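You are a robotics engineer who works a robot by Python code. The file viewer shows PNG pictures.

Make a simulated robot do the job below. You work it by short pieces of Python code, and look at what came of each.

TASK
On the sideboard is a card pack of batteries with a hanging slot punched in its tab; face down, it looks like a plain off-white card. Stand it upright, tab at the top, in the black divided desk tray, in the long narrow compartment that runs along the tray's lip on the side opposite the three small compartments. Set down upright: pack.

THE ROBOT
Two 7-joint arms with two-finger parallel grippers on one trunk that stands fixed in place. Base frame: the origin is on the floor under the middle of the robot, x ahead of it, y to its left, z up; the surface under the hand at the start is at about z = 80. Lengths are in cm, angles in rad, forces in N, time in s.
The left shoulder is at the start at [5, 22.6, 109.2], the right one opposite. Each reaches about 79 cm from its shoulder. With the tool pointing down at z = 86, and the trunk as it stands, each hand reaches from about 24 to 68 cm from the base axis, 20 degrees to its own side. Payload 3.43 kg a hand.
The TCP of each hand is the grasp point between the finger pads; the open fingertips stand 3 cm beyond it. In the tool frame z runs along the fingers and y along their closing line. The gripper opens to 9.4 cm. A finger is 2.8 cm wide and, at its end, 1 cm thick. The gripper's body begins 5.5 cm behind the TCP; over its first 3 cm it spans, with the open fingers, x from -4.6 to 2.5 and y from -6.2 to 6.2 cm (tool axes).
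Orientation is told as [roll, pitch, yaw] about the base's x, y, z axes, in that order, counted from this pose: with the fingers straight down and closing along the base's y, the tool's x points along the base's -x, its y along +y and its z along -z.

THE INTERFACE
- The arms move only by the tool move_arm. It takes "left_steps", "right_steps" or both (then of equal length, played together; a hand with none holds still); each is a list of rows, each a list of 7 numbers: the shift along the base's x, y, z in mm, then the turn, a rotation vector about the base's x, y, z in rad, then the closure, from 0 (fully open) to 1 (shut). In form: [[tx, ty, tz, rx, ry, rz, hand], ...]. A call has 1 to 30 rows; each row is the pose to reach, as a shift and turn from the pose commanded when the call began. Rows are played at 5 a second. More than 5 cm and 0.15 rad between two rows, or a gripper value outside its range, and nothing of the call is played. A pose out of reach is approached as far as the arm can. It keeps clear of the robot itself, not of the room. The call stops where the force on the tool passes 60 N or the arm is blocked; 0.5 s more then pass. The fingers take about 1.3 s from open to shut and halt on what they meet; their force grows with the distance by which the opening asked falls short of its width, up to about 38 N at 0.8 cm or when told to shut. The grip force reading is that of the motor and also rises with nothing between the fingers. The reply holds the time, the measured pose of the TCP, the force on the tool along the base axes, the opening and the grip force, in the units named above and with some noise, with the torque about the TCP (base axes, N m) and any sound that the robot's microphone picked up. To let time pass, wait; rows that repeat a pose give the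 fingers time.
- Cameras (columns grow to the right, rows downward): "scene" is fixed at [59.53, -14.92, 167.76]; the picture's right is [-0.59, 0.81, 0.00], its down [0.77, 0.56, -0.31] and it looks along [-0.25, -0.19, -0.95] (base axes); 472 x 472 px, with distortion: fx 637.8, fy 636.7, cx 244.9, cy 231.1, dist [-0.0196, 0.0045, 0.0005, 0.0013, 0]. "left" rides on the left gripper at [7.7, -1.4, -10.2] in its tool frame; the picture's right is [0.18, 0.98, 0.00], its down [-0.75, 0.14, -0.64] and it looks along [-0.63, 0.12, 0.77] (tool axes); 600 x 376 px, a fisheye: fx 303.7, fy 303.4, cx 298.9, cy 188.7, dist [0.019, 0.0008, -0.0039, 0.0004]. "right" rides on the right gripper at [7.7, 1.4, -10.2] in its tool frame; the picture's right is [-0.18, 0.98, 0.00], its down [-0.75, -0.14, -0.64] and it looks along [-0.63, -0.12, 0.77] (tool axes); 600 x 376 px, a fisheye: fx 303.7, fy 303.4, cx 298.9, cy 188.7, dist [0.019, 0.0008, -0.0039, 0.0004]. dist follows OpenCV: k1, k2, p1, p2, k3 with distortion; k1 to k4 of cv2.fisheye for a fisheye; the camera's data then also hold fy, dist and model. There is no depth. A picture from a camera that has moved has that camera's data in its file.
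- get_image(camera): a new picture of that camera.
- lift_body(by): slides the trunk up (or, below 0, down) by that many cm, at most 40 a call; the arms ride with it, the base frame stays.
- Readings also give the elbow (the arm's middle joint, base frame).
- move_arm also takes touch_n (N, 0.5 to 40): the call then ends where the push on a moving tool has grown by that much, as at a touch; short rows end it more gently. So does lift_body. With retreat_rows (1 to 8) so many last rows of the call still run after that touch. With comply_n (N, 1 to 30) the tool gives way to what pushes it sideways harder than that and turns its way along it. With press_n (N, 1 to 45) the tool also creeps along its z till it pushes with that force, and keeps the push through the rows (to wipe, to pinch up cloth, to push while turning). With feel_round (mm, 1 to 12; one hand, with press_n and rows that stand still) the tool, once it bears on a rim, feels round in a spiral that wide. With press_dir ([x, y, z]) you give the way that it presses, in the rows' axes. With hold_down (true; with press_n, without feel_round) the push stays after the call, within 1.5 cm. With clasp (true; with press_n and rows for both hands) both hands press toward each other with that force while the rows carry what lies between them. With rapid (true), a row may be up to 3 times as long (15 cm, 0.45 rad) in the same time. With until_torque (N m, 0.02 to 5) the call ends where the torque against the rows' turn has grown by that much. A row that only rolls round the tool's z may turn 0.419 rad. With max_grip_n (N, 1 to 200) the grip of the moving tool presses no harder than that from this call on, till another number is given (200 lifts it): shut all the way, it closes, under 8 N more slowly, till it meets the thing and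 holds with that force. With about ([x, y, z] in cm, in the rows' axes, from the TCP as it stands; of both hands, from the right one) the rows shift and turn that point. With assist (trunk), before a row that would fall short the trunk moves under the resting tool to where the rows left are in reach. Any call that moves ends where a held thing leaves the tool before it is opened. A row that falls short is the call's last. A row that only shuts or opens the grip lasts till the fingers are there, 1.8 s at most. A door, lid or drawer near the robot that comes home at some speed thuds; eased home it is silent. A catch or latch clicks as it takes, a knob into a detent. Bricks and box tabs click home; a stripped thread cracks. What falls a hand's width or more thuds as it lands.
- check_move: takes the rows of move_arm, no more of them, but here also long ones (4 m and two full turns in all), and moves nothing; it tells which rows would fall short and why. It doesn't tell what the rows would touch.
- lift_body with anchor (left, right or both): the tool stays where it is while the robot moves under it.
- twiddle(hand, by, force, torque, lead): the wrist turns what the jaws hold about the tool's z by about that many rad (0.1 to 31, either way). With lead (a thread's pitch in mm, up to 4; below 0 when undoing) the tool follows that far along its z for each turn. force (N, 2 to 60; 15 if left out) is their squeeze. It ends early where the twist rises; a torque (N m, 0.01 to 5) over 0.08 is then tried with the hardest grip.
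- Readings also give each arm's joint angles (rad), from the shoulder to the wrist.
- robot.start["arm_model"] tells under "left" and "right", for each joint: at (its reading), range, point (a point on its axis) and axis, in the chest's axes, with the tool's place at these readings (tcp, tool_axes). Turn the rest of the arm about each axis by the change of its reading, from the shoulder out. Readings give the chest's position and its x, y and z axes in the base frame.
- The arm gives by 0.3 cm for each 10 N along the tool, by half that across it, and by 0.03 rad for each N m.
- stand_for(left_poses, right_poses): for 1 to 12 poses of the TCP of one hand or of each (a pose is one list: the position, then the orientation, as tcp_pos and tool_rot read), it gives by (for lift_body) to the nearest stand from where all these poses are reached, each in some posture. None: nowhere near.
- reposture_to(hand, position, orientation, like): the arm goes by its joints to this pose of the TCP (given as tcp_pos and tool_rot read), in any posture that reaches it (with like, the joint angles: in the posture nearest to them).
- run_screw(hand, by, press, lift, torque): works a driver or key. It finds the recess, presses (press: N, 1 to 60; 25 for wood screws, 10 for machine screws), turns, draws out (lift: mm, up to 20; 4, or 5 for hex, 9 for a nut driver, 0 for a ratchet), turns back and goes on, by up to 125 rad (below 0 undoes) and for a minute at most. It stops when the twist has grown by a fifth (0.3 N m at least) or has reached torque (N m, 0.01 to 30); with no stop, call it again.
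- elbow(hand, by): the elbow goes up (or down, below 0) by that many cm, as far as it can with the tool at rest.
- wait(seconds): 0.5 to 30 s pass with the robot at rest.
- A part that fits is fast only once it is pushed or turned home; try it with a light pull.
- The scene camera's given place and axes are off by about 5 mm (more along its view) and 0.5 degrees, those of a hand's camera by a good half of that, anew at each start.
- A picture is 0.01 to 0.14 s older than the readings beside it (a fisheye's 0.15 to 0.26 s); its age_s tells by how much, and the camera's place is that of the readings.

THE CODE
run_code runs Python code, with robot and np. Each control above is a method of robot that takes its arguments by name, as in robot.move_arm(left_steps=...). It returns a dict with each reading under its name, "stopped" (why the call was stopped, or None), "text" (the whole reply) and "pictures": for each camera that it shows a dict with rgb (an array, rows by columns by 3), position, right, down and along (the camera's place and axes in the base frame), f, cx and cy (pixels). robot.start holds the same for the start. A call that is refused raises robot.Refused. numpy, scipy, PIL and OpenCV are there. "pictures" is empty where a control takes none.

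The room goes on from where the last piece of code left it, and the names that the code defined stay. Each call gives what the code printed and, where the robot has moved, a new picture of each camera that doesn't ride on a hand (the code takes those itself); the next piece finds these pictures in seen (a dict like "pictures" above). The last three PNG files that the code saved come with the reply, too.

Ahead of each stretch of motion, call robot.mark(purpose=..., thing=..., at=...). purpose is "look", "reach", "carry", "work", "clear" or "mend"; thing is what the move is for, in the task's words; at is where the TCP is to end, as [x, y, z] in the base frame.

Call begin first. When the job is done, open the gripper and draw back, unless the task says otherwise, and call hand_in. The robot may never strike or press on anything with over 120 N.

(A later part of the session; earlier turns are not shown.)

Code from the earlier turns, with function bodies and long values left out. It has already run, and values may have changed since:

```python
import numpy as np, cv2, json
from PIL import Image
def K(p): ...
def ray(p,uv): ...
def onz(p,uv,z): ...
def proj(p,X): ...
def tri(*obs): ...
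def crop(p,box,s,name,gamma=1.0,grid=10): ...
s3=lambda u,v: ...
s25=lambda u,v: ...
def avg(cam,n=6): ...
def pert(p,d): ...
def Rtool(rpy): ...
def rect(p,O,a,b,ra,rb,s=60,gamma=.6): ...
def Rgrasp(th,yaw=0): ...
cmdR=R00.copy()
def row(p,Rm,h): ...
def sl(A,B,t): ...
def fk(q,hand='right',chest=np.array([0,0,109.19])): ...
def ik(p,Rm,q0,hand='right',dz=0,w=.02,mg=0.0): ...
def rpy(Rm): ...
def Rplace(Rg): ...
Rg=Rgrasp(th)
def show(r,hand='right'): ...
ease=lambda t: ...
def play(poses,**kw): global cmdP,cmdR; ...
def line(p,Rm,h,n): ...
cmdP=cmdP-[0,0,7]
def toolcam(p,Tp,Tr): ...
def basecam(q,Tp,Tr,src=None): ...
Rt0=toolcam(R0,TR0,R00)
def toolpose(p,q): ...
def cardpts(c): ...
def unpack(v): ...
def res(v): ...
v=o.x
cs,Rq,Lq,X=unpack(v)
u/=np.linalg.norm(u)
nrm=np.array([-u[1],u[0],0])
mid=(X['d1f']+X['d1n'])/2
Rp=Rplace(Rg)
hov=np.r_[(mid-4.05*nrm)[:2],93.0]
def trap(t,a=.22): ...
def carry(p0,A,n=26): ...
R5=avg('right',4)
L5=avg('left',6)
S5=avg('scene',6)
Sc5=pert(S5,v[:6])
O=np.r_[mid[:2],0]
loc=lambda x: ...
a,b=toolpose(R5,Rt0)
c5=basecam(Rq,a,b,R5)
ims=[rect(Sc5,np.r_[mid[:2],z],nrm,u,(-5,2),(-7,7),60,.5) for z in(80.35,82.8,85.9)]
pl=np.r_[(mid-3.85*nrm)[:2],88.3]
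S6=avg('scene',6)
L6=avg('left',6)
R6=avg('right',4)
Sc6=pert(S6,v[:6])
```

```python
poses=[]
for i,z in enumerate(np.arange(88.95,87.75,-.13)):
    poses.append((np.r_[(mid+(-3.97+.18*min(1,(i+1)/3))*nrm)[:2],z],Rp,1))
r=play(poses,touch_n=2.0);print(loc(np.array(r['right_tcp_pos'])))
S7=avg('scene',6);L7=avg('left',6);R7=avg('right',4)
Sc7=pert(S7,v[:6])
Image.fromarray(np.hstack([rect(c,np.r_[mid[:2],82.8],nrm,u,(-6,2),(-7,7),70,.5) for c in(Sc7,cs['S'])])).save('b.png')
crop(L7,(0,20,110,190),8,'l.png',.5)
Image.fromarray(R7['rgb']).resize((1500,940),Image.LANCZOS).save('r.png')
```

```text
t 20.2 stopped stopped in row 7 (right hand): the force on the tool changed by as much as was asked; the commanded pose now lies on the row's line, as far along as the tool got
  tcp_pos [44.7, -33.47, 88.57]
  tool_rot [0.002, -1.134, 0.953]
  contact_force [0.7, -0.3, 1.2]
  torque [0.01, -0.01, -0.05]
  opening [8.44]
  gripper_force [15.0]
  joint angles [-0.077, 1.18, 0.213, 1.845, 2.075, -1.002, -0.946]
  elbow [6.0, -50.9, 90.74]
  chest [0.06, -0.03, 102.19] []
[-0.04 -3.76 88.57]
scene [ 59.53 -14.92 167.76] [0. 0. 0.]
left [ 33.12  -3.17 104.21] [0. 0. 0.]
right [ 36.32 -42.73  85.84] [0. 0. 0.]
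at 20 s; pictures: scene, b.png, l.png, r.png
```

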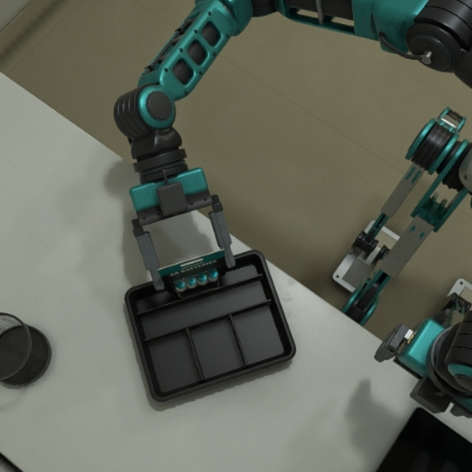

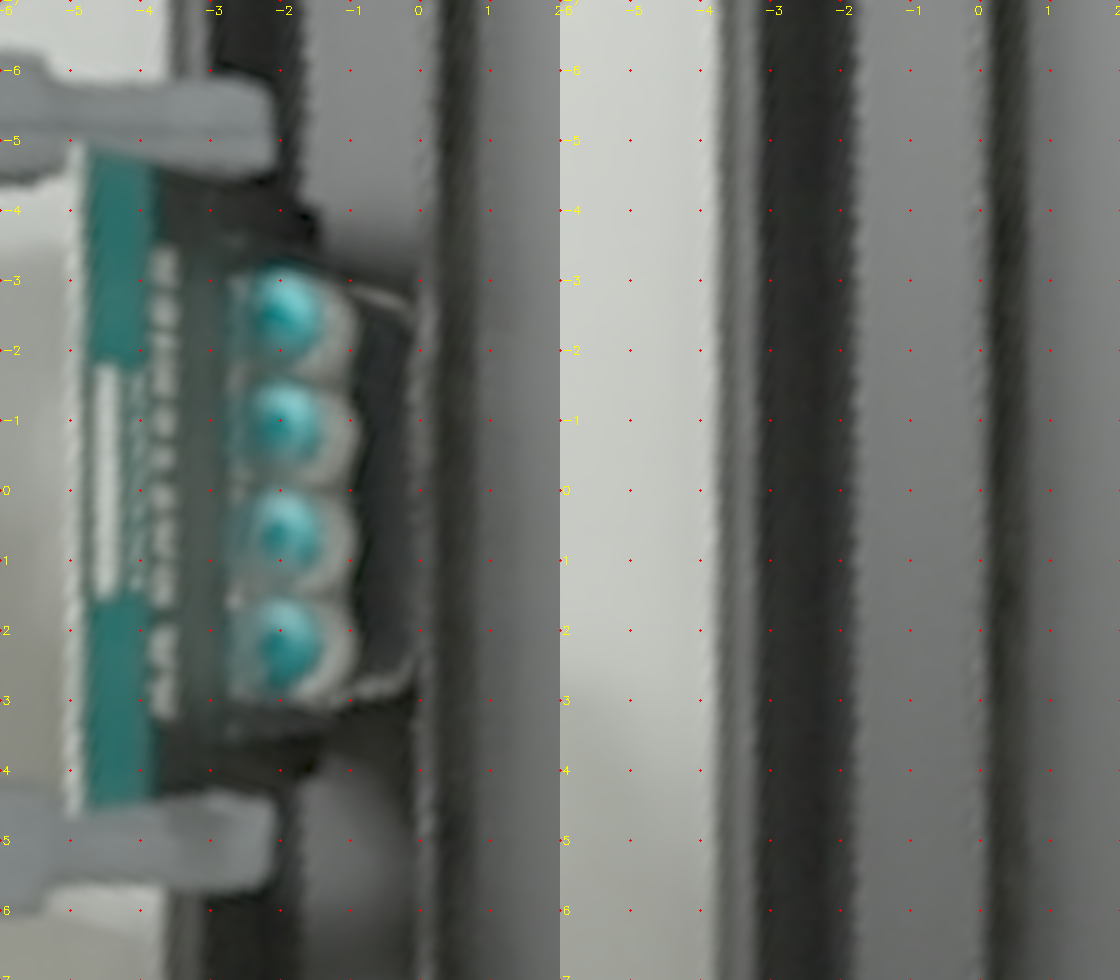

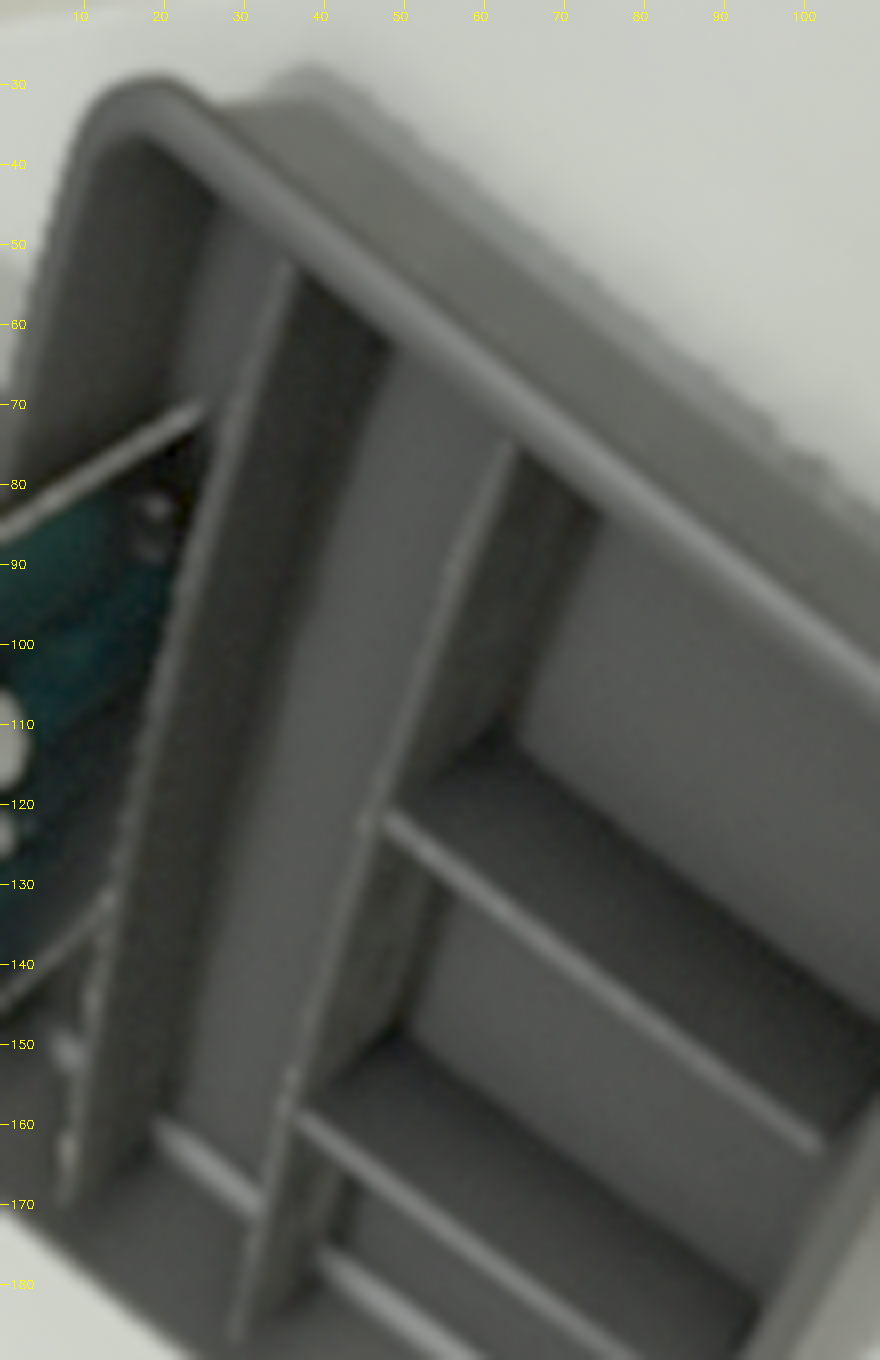

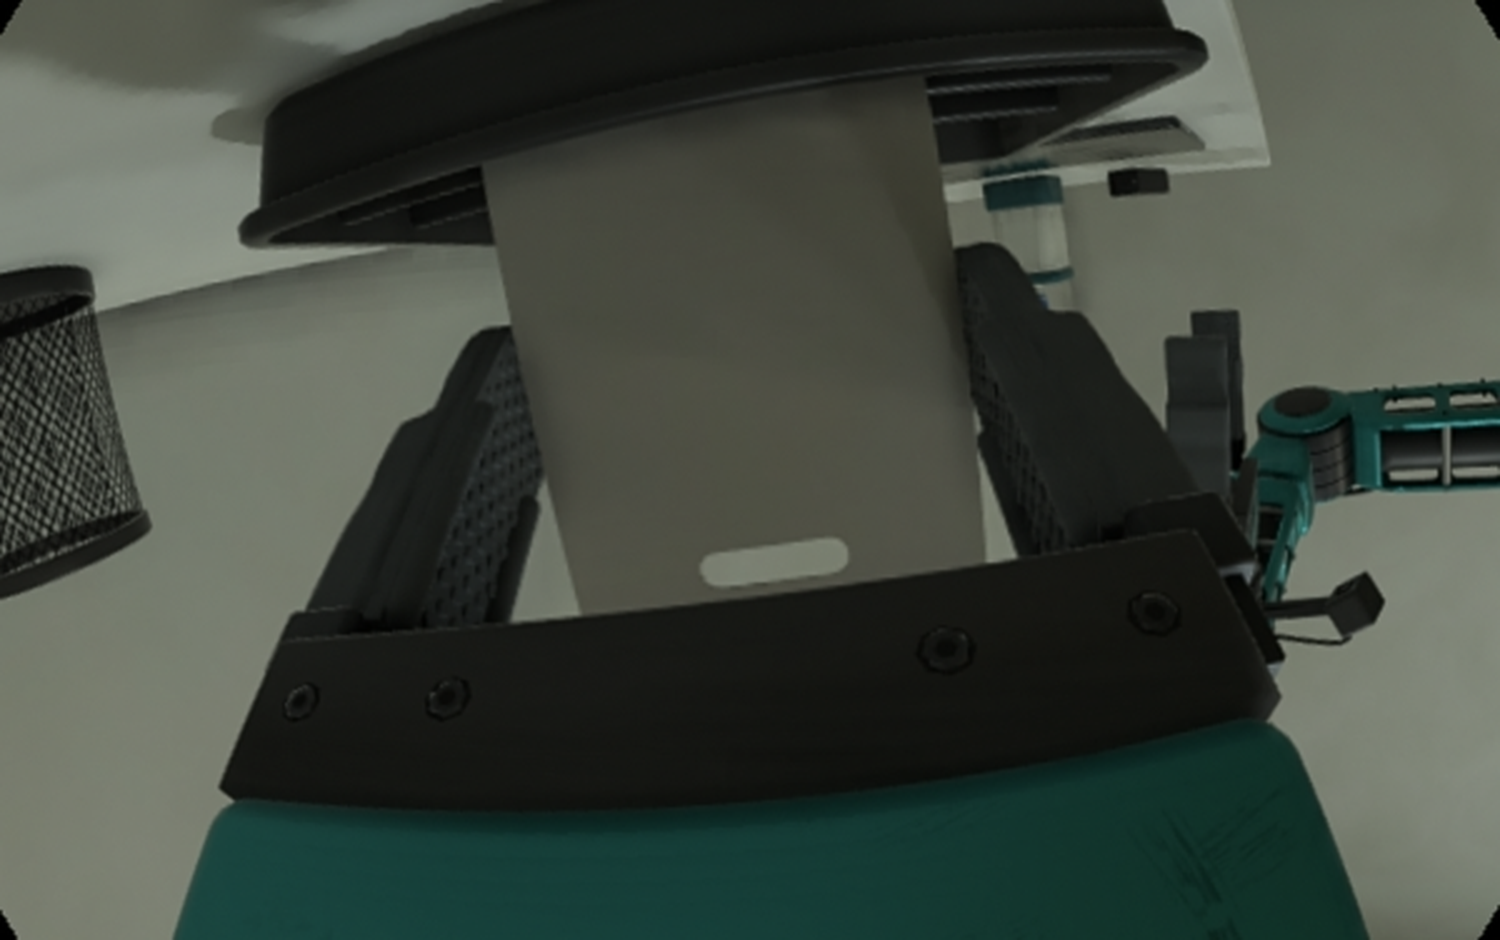

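```python
out=cmdP-nrm*7+[0,0,7]
robot.mark(purpose='clear',thing='pack of batteries',at=list(out))
r=robot.move_arm(right_steps=[[0,0,0,0,0,0,0]]);show(r)
S8=avg('scene',6);L8=avg('left',4);R8=avg('right',4)
Sc8=pert(S8,v[:6])
Image.fromarray(np.hstack([rect(c,np.r_[mid[:2],82.8],nrm,u,(-6,2),(-7,7),70,.5) for c in(Sc8,Sc7)])).save('b.png')
Image.fromarray(R8['rgb']).resize((1500,940),Image.LANCZOS).save('r.png')
print(robot.check_move(right_steps=[row(*p) for p in line(out,cmdR,0,9)])['text'])
```

```text
t 20.7 stopped None
  tcp_pos [44.7, -33.47, 88.56]
  tool_rot [0.001, -1.134, 0.953]
  contact_force [0.7, 0.0, 0.5]
  torque [0.02, -0.02, -0.02]
  opening [9.37]
  gripper_force [0.0]
  joint angles [-0.079, 1.18, 0.213, 1.845, 2.075, -1.002, -0.946]
  elbow [6.0, -50.9, 90.74]
  chest [0.06, -0.03, 102.19] []
scene [ 59.53 -14.92 167.76] [0. 0. 0.]
left [ 33.12  -3.18 104.21] [0. 0. 0.]
right [ 36.31 -42.73  85.83] [0. 0. 0.]
every row is in reach
at 21 s; pictures: scene, b.png, r.png
```

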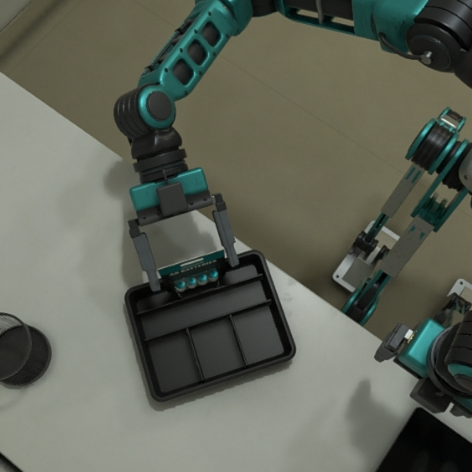

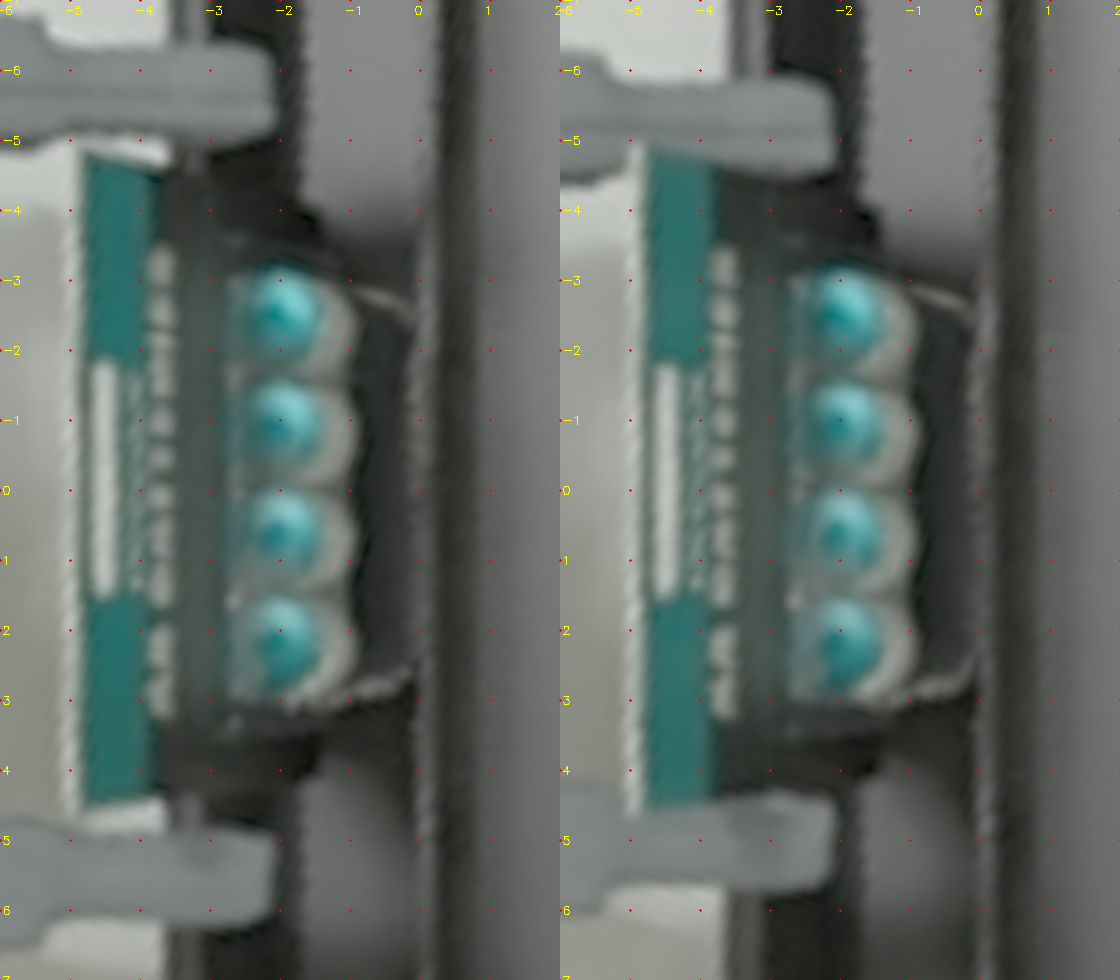

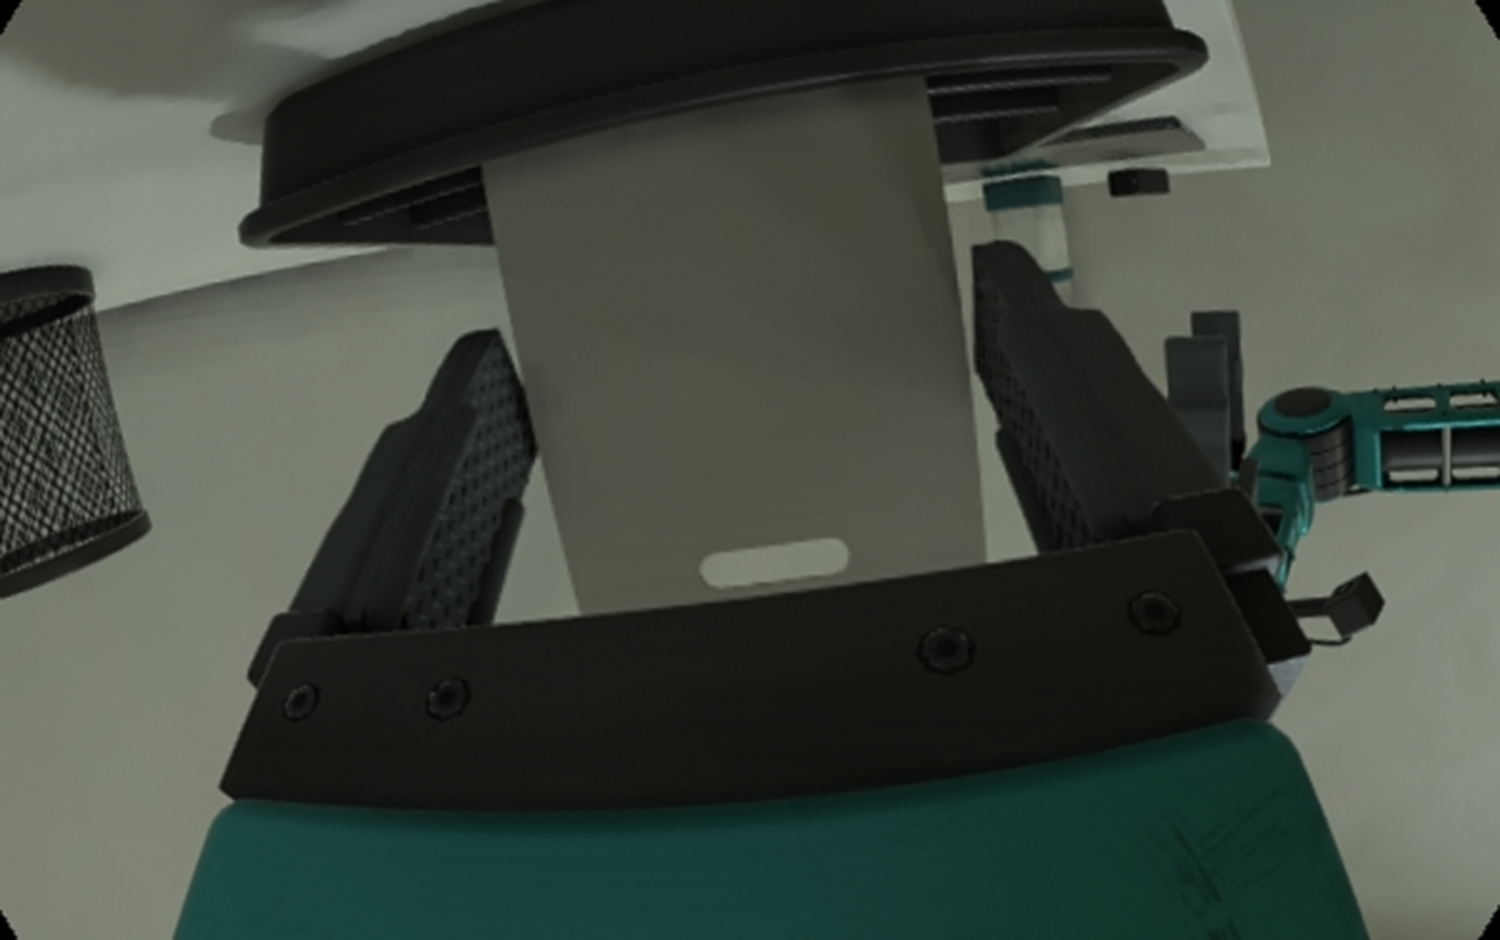

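```python
out=cmdP-nrm*10+[0,0,8]
robot.mark(purpose='clear',thing='pack of batteries',at=list(out))
poses=line(out,cmdR,0,10)
c=robot.check_move(right_steps=[row(*p) for p in poses])['text'];print(c)
if 'every row' in c:
    r=play(poses)
    S9=avg('scene',6);R9=avg('right',4);Sc9=pert(S9,v[:6])
    Image.fromarray(np.hstack([rect(c,np.r_[mid[:2],82.8],nrm,u,(-6,2),(-7,7),70,.5) for c in(Sc9,Sc8)])).save('b.png')
    Image.fromarray(R9['rgb']).resize((1500,940),Image.LANCZOS).save('r.png')
    crop(S9,(110,225,310,410),6,'s.png',.6)
```

```text
every row is in reach
t 23.0 stopped None
  tcp_pos [39.06, -41.73, 96.48]
  tool_rot [0.003, -1.134, 0.952]
  contact_force [0.6, -0.4, 0.4]
  torque [-0.01, 0.02, 0.0]
  opening [9.37]
  gripper_force [0.0]
  joint angles [-0.253, 1.141, 0.756, 1.766, 2.143, -1.403, -0.887]
  elbow [3.75, -50.85, 90.44]
  chest [0.06, -0.03, 102.19] []
scene [ 59.53 -14.92 167.76] [0. 0. 0.]
right [ 30.67 -50.87  93.84] [0. 0. 0.]
at 23 s; pictures: scene, b.png, r.png, s.png
```

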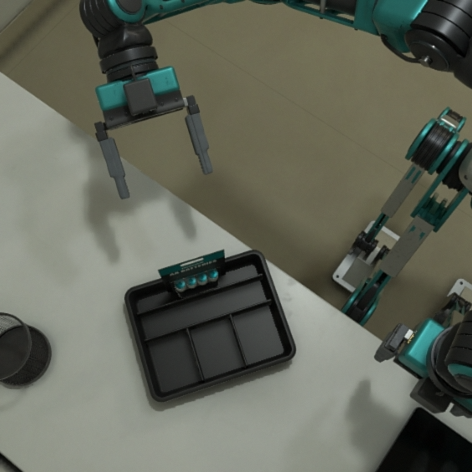

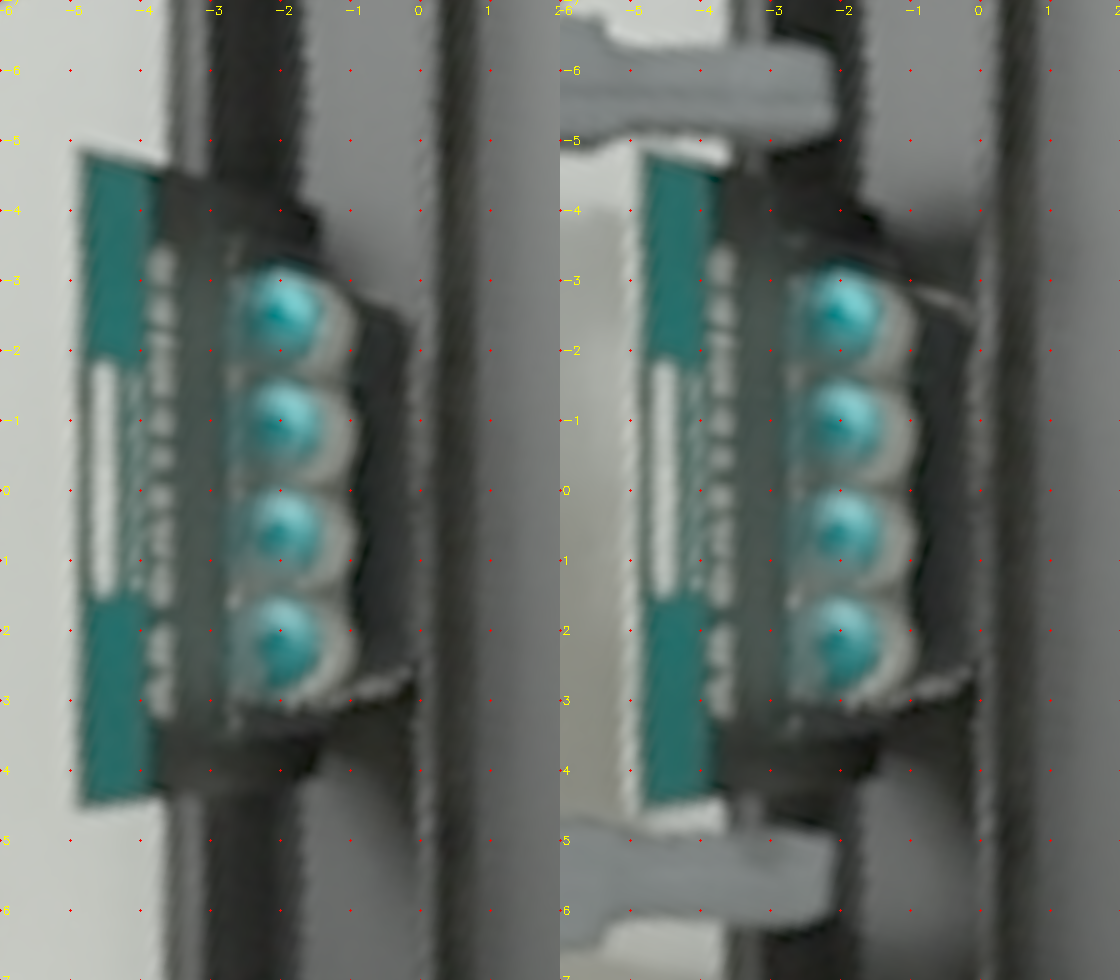

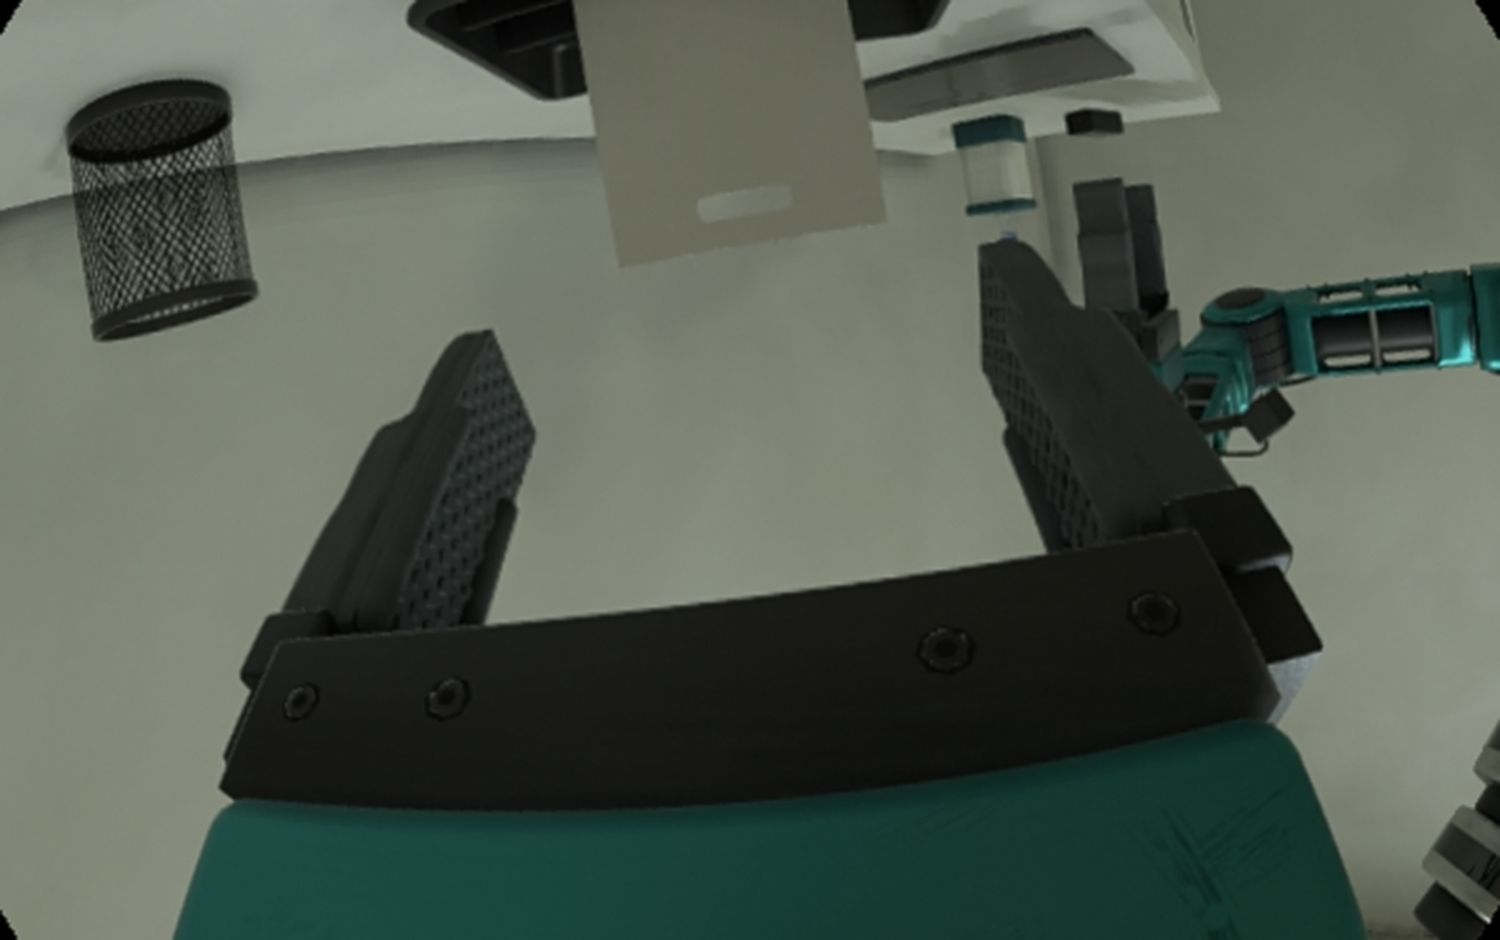

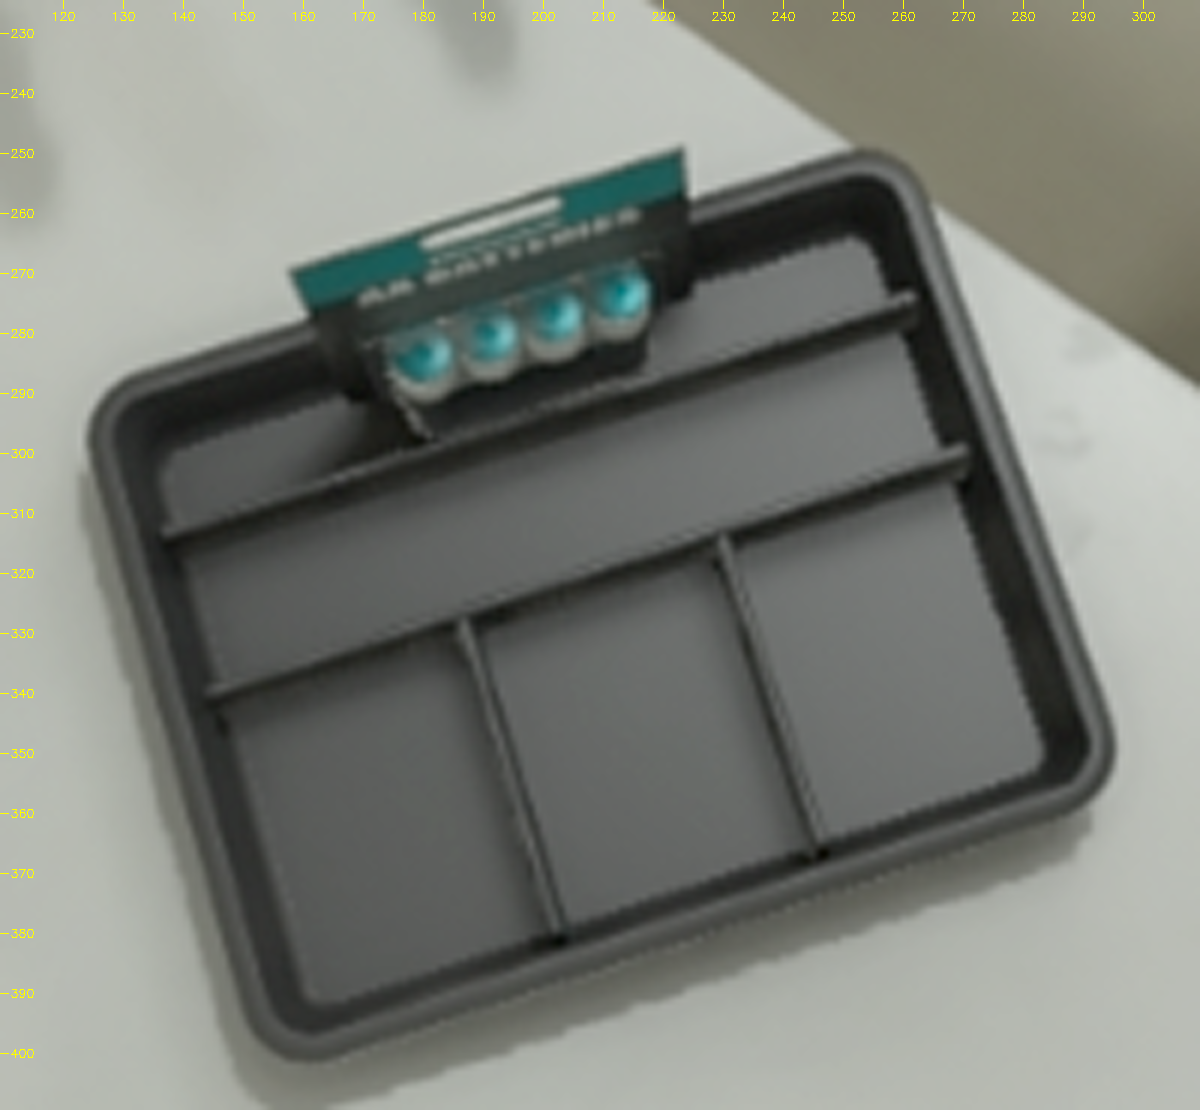

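Request:
hand_in()

```text
Handed in.
```

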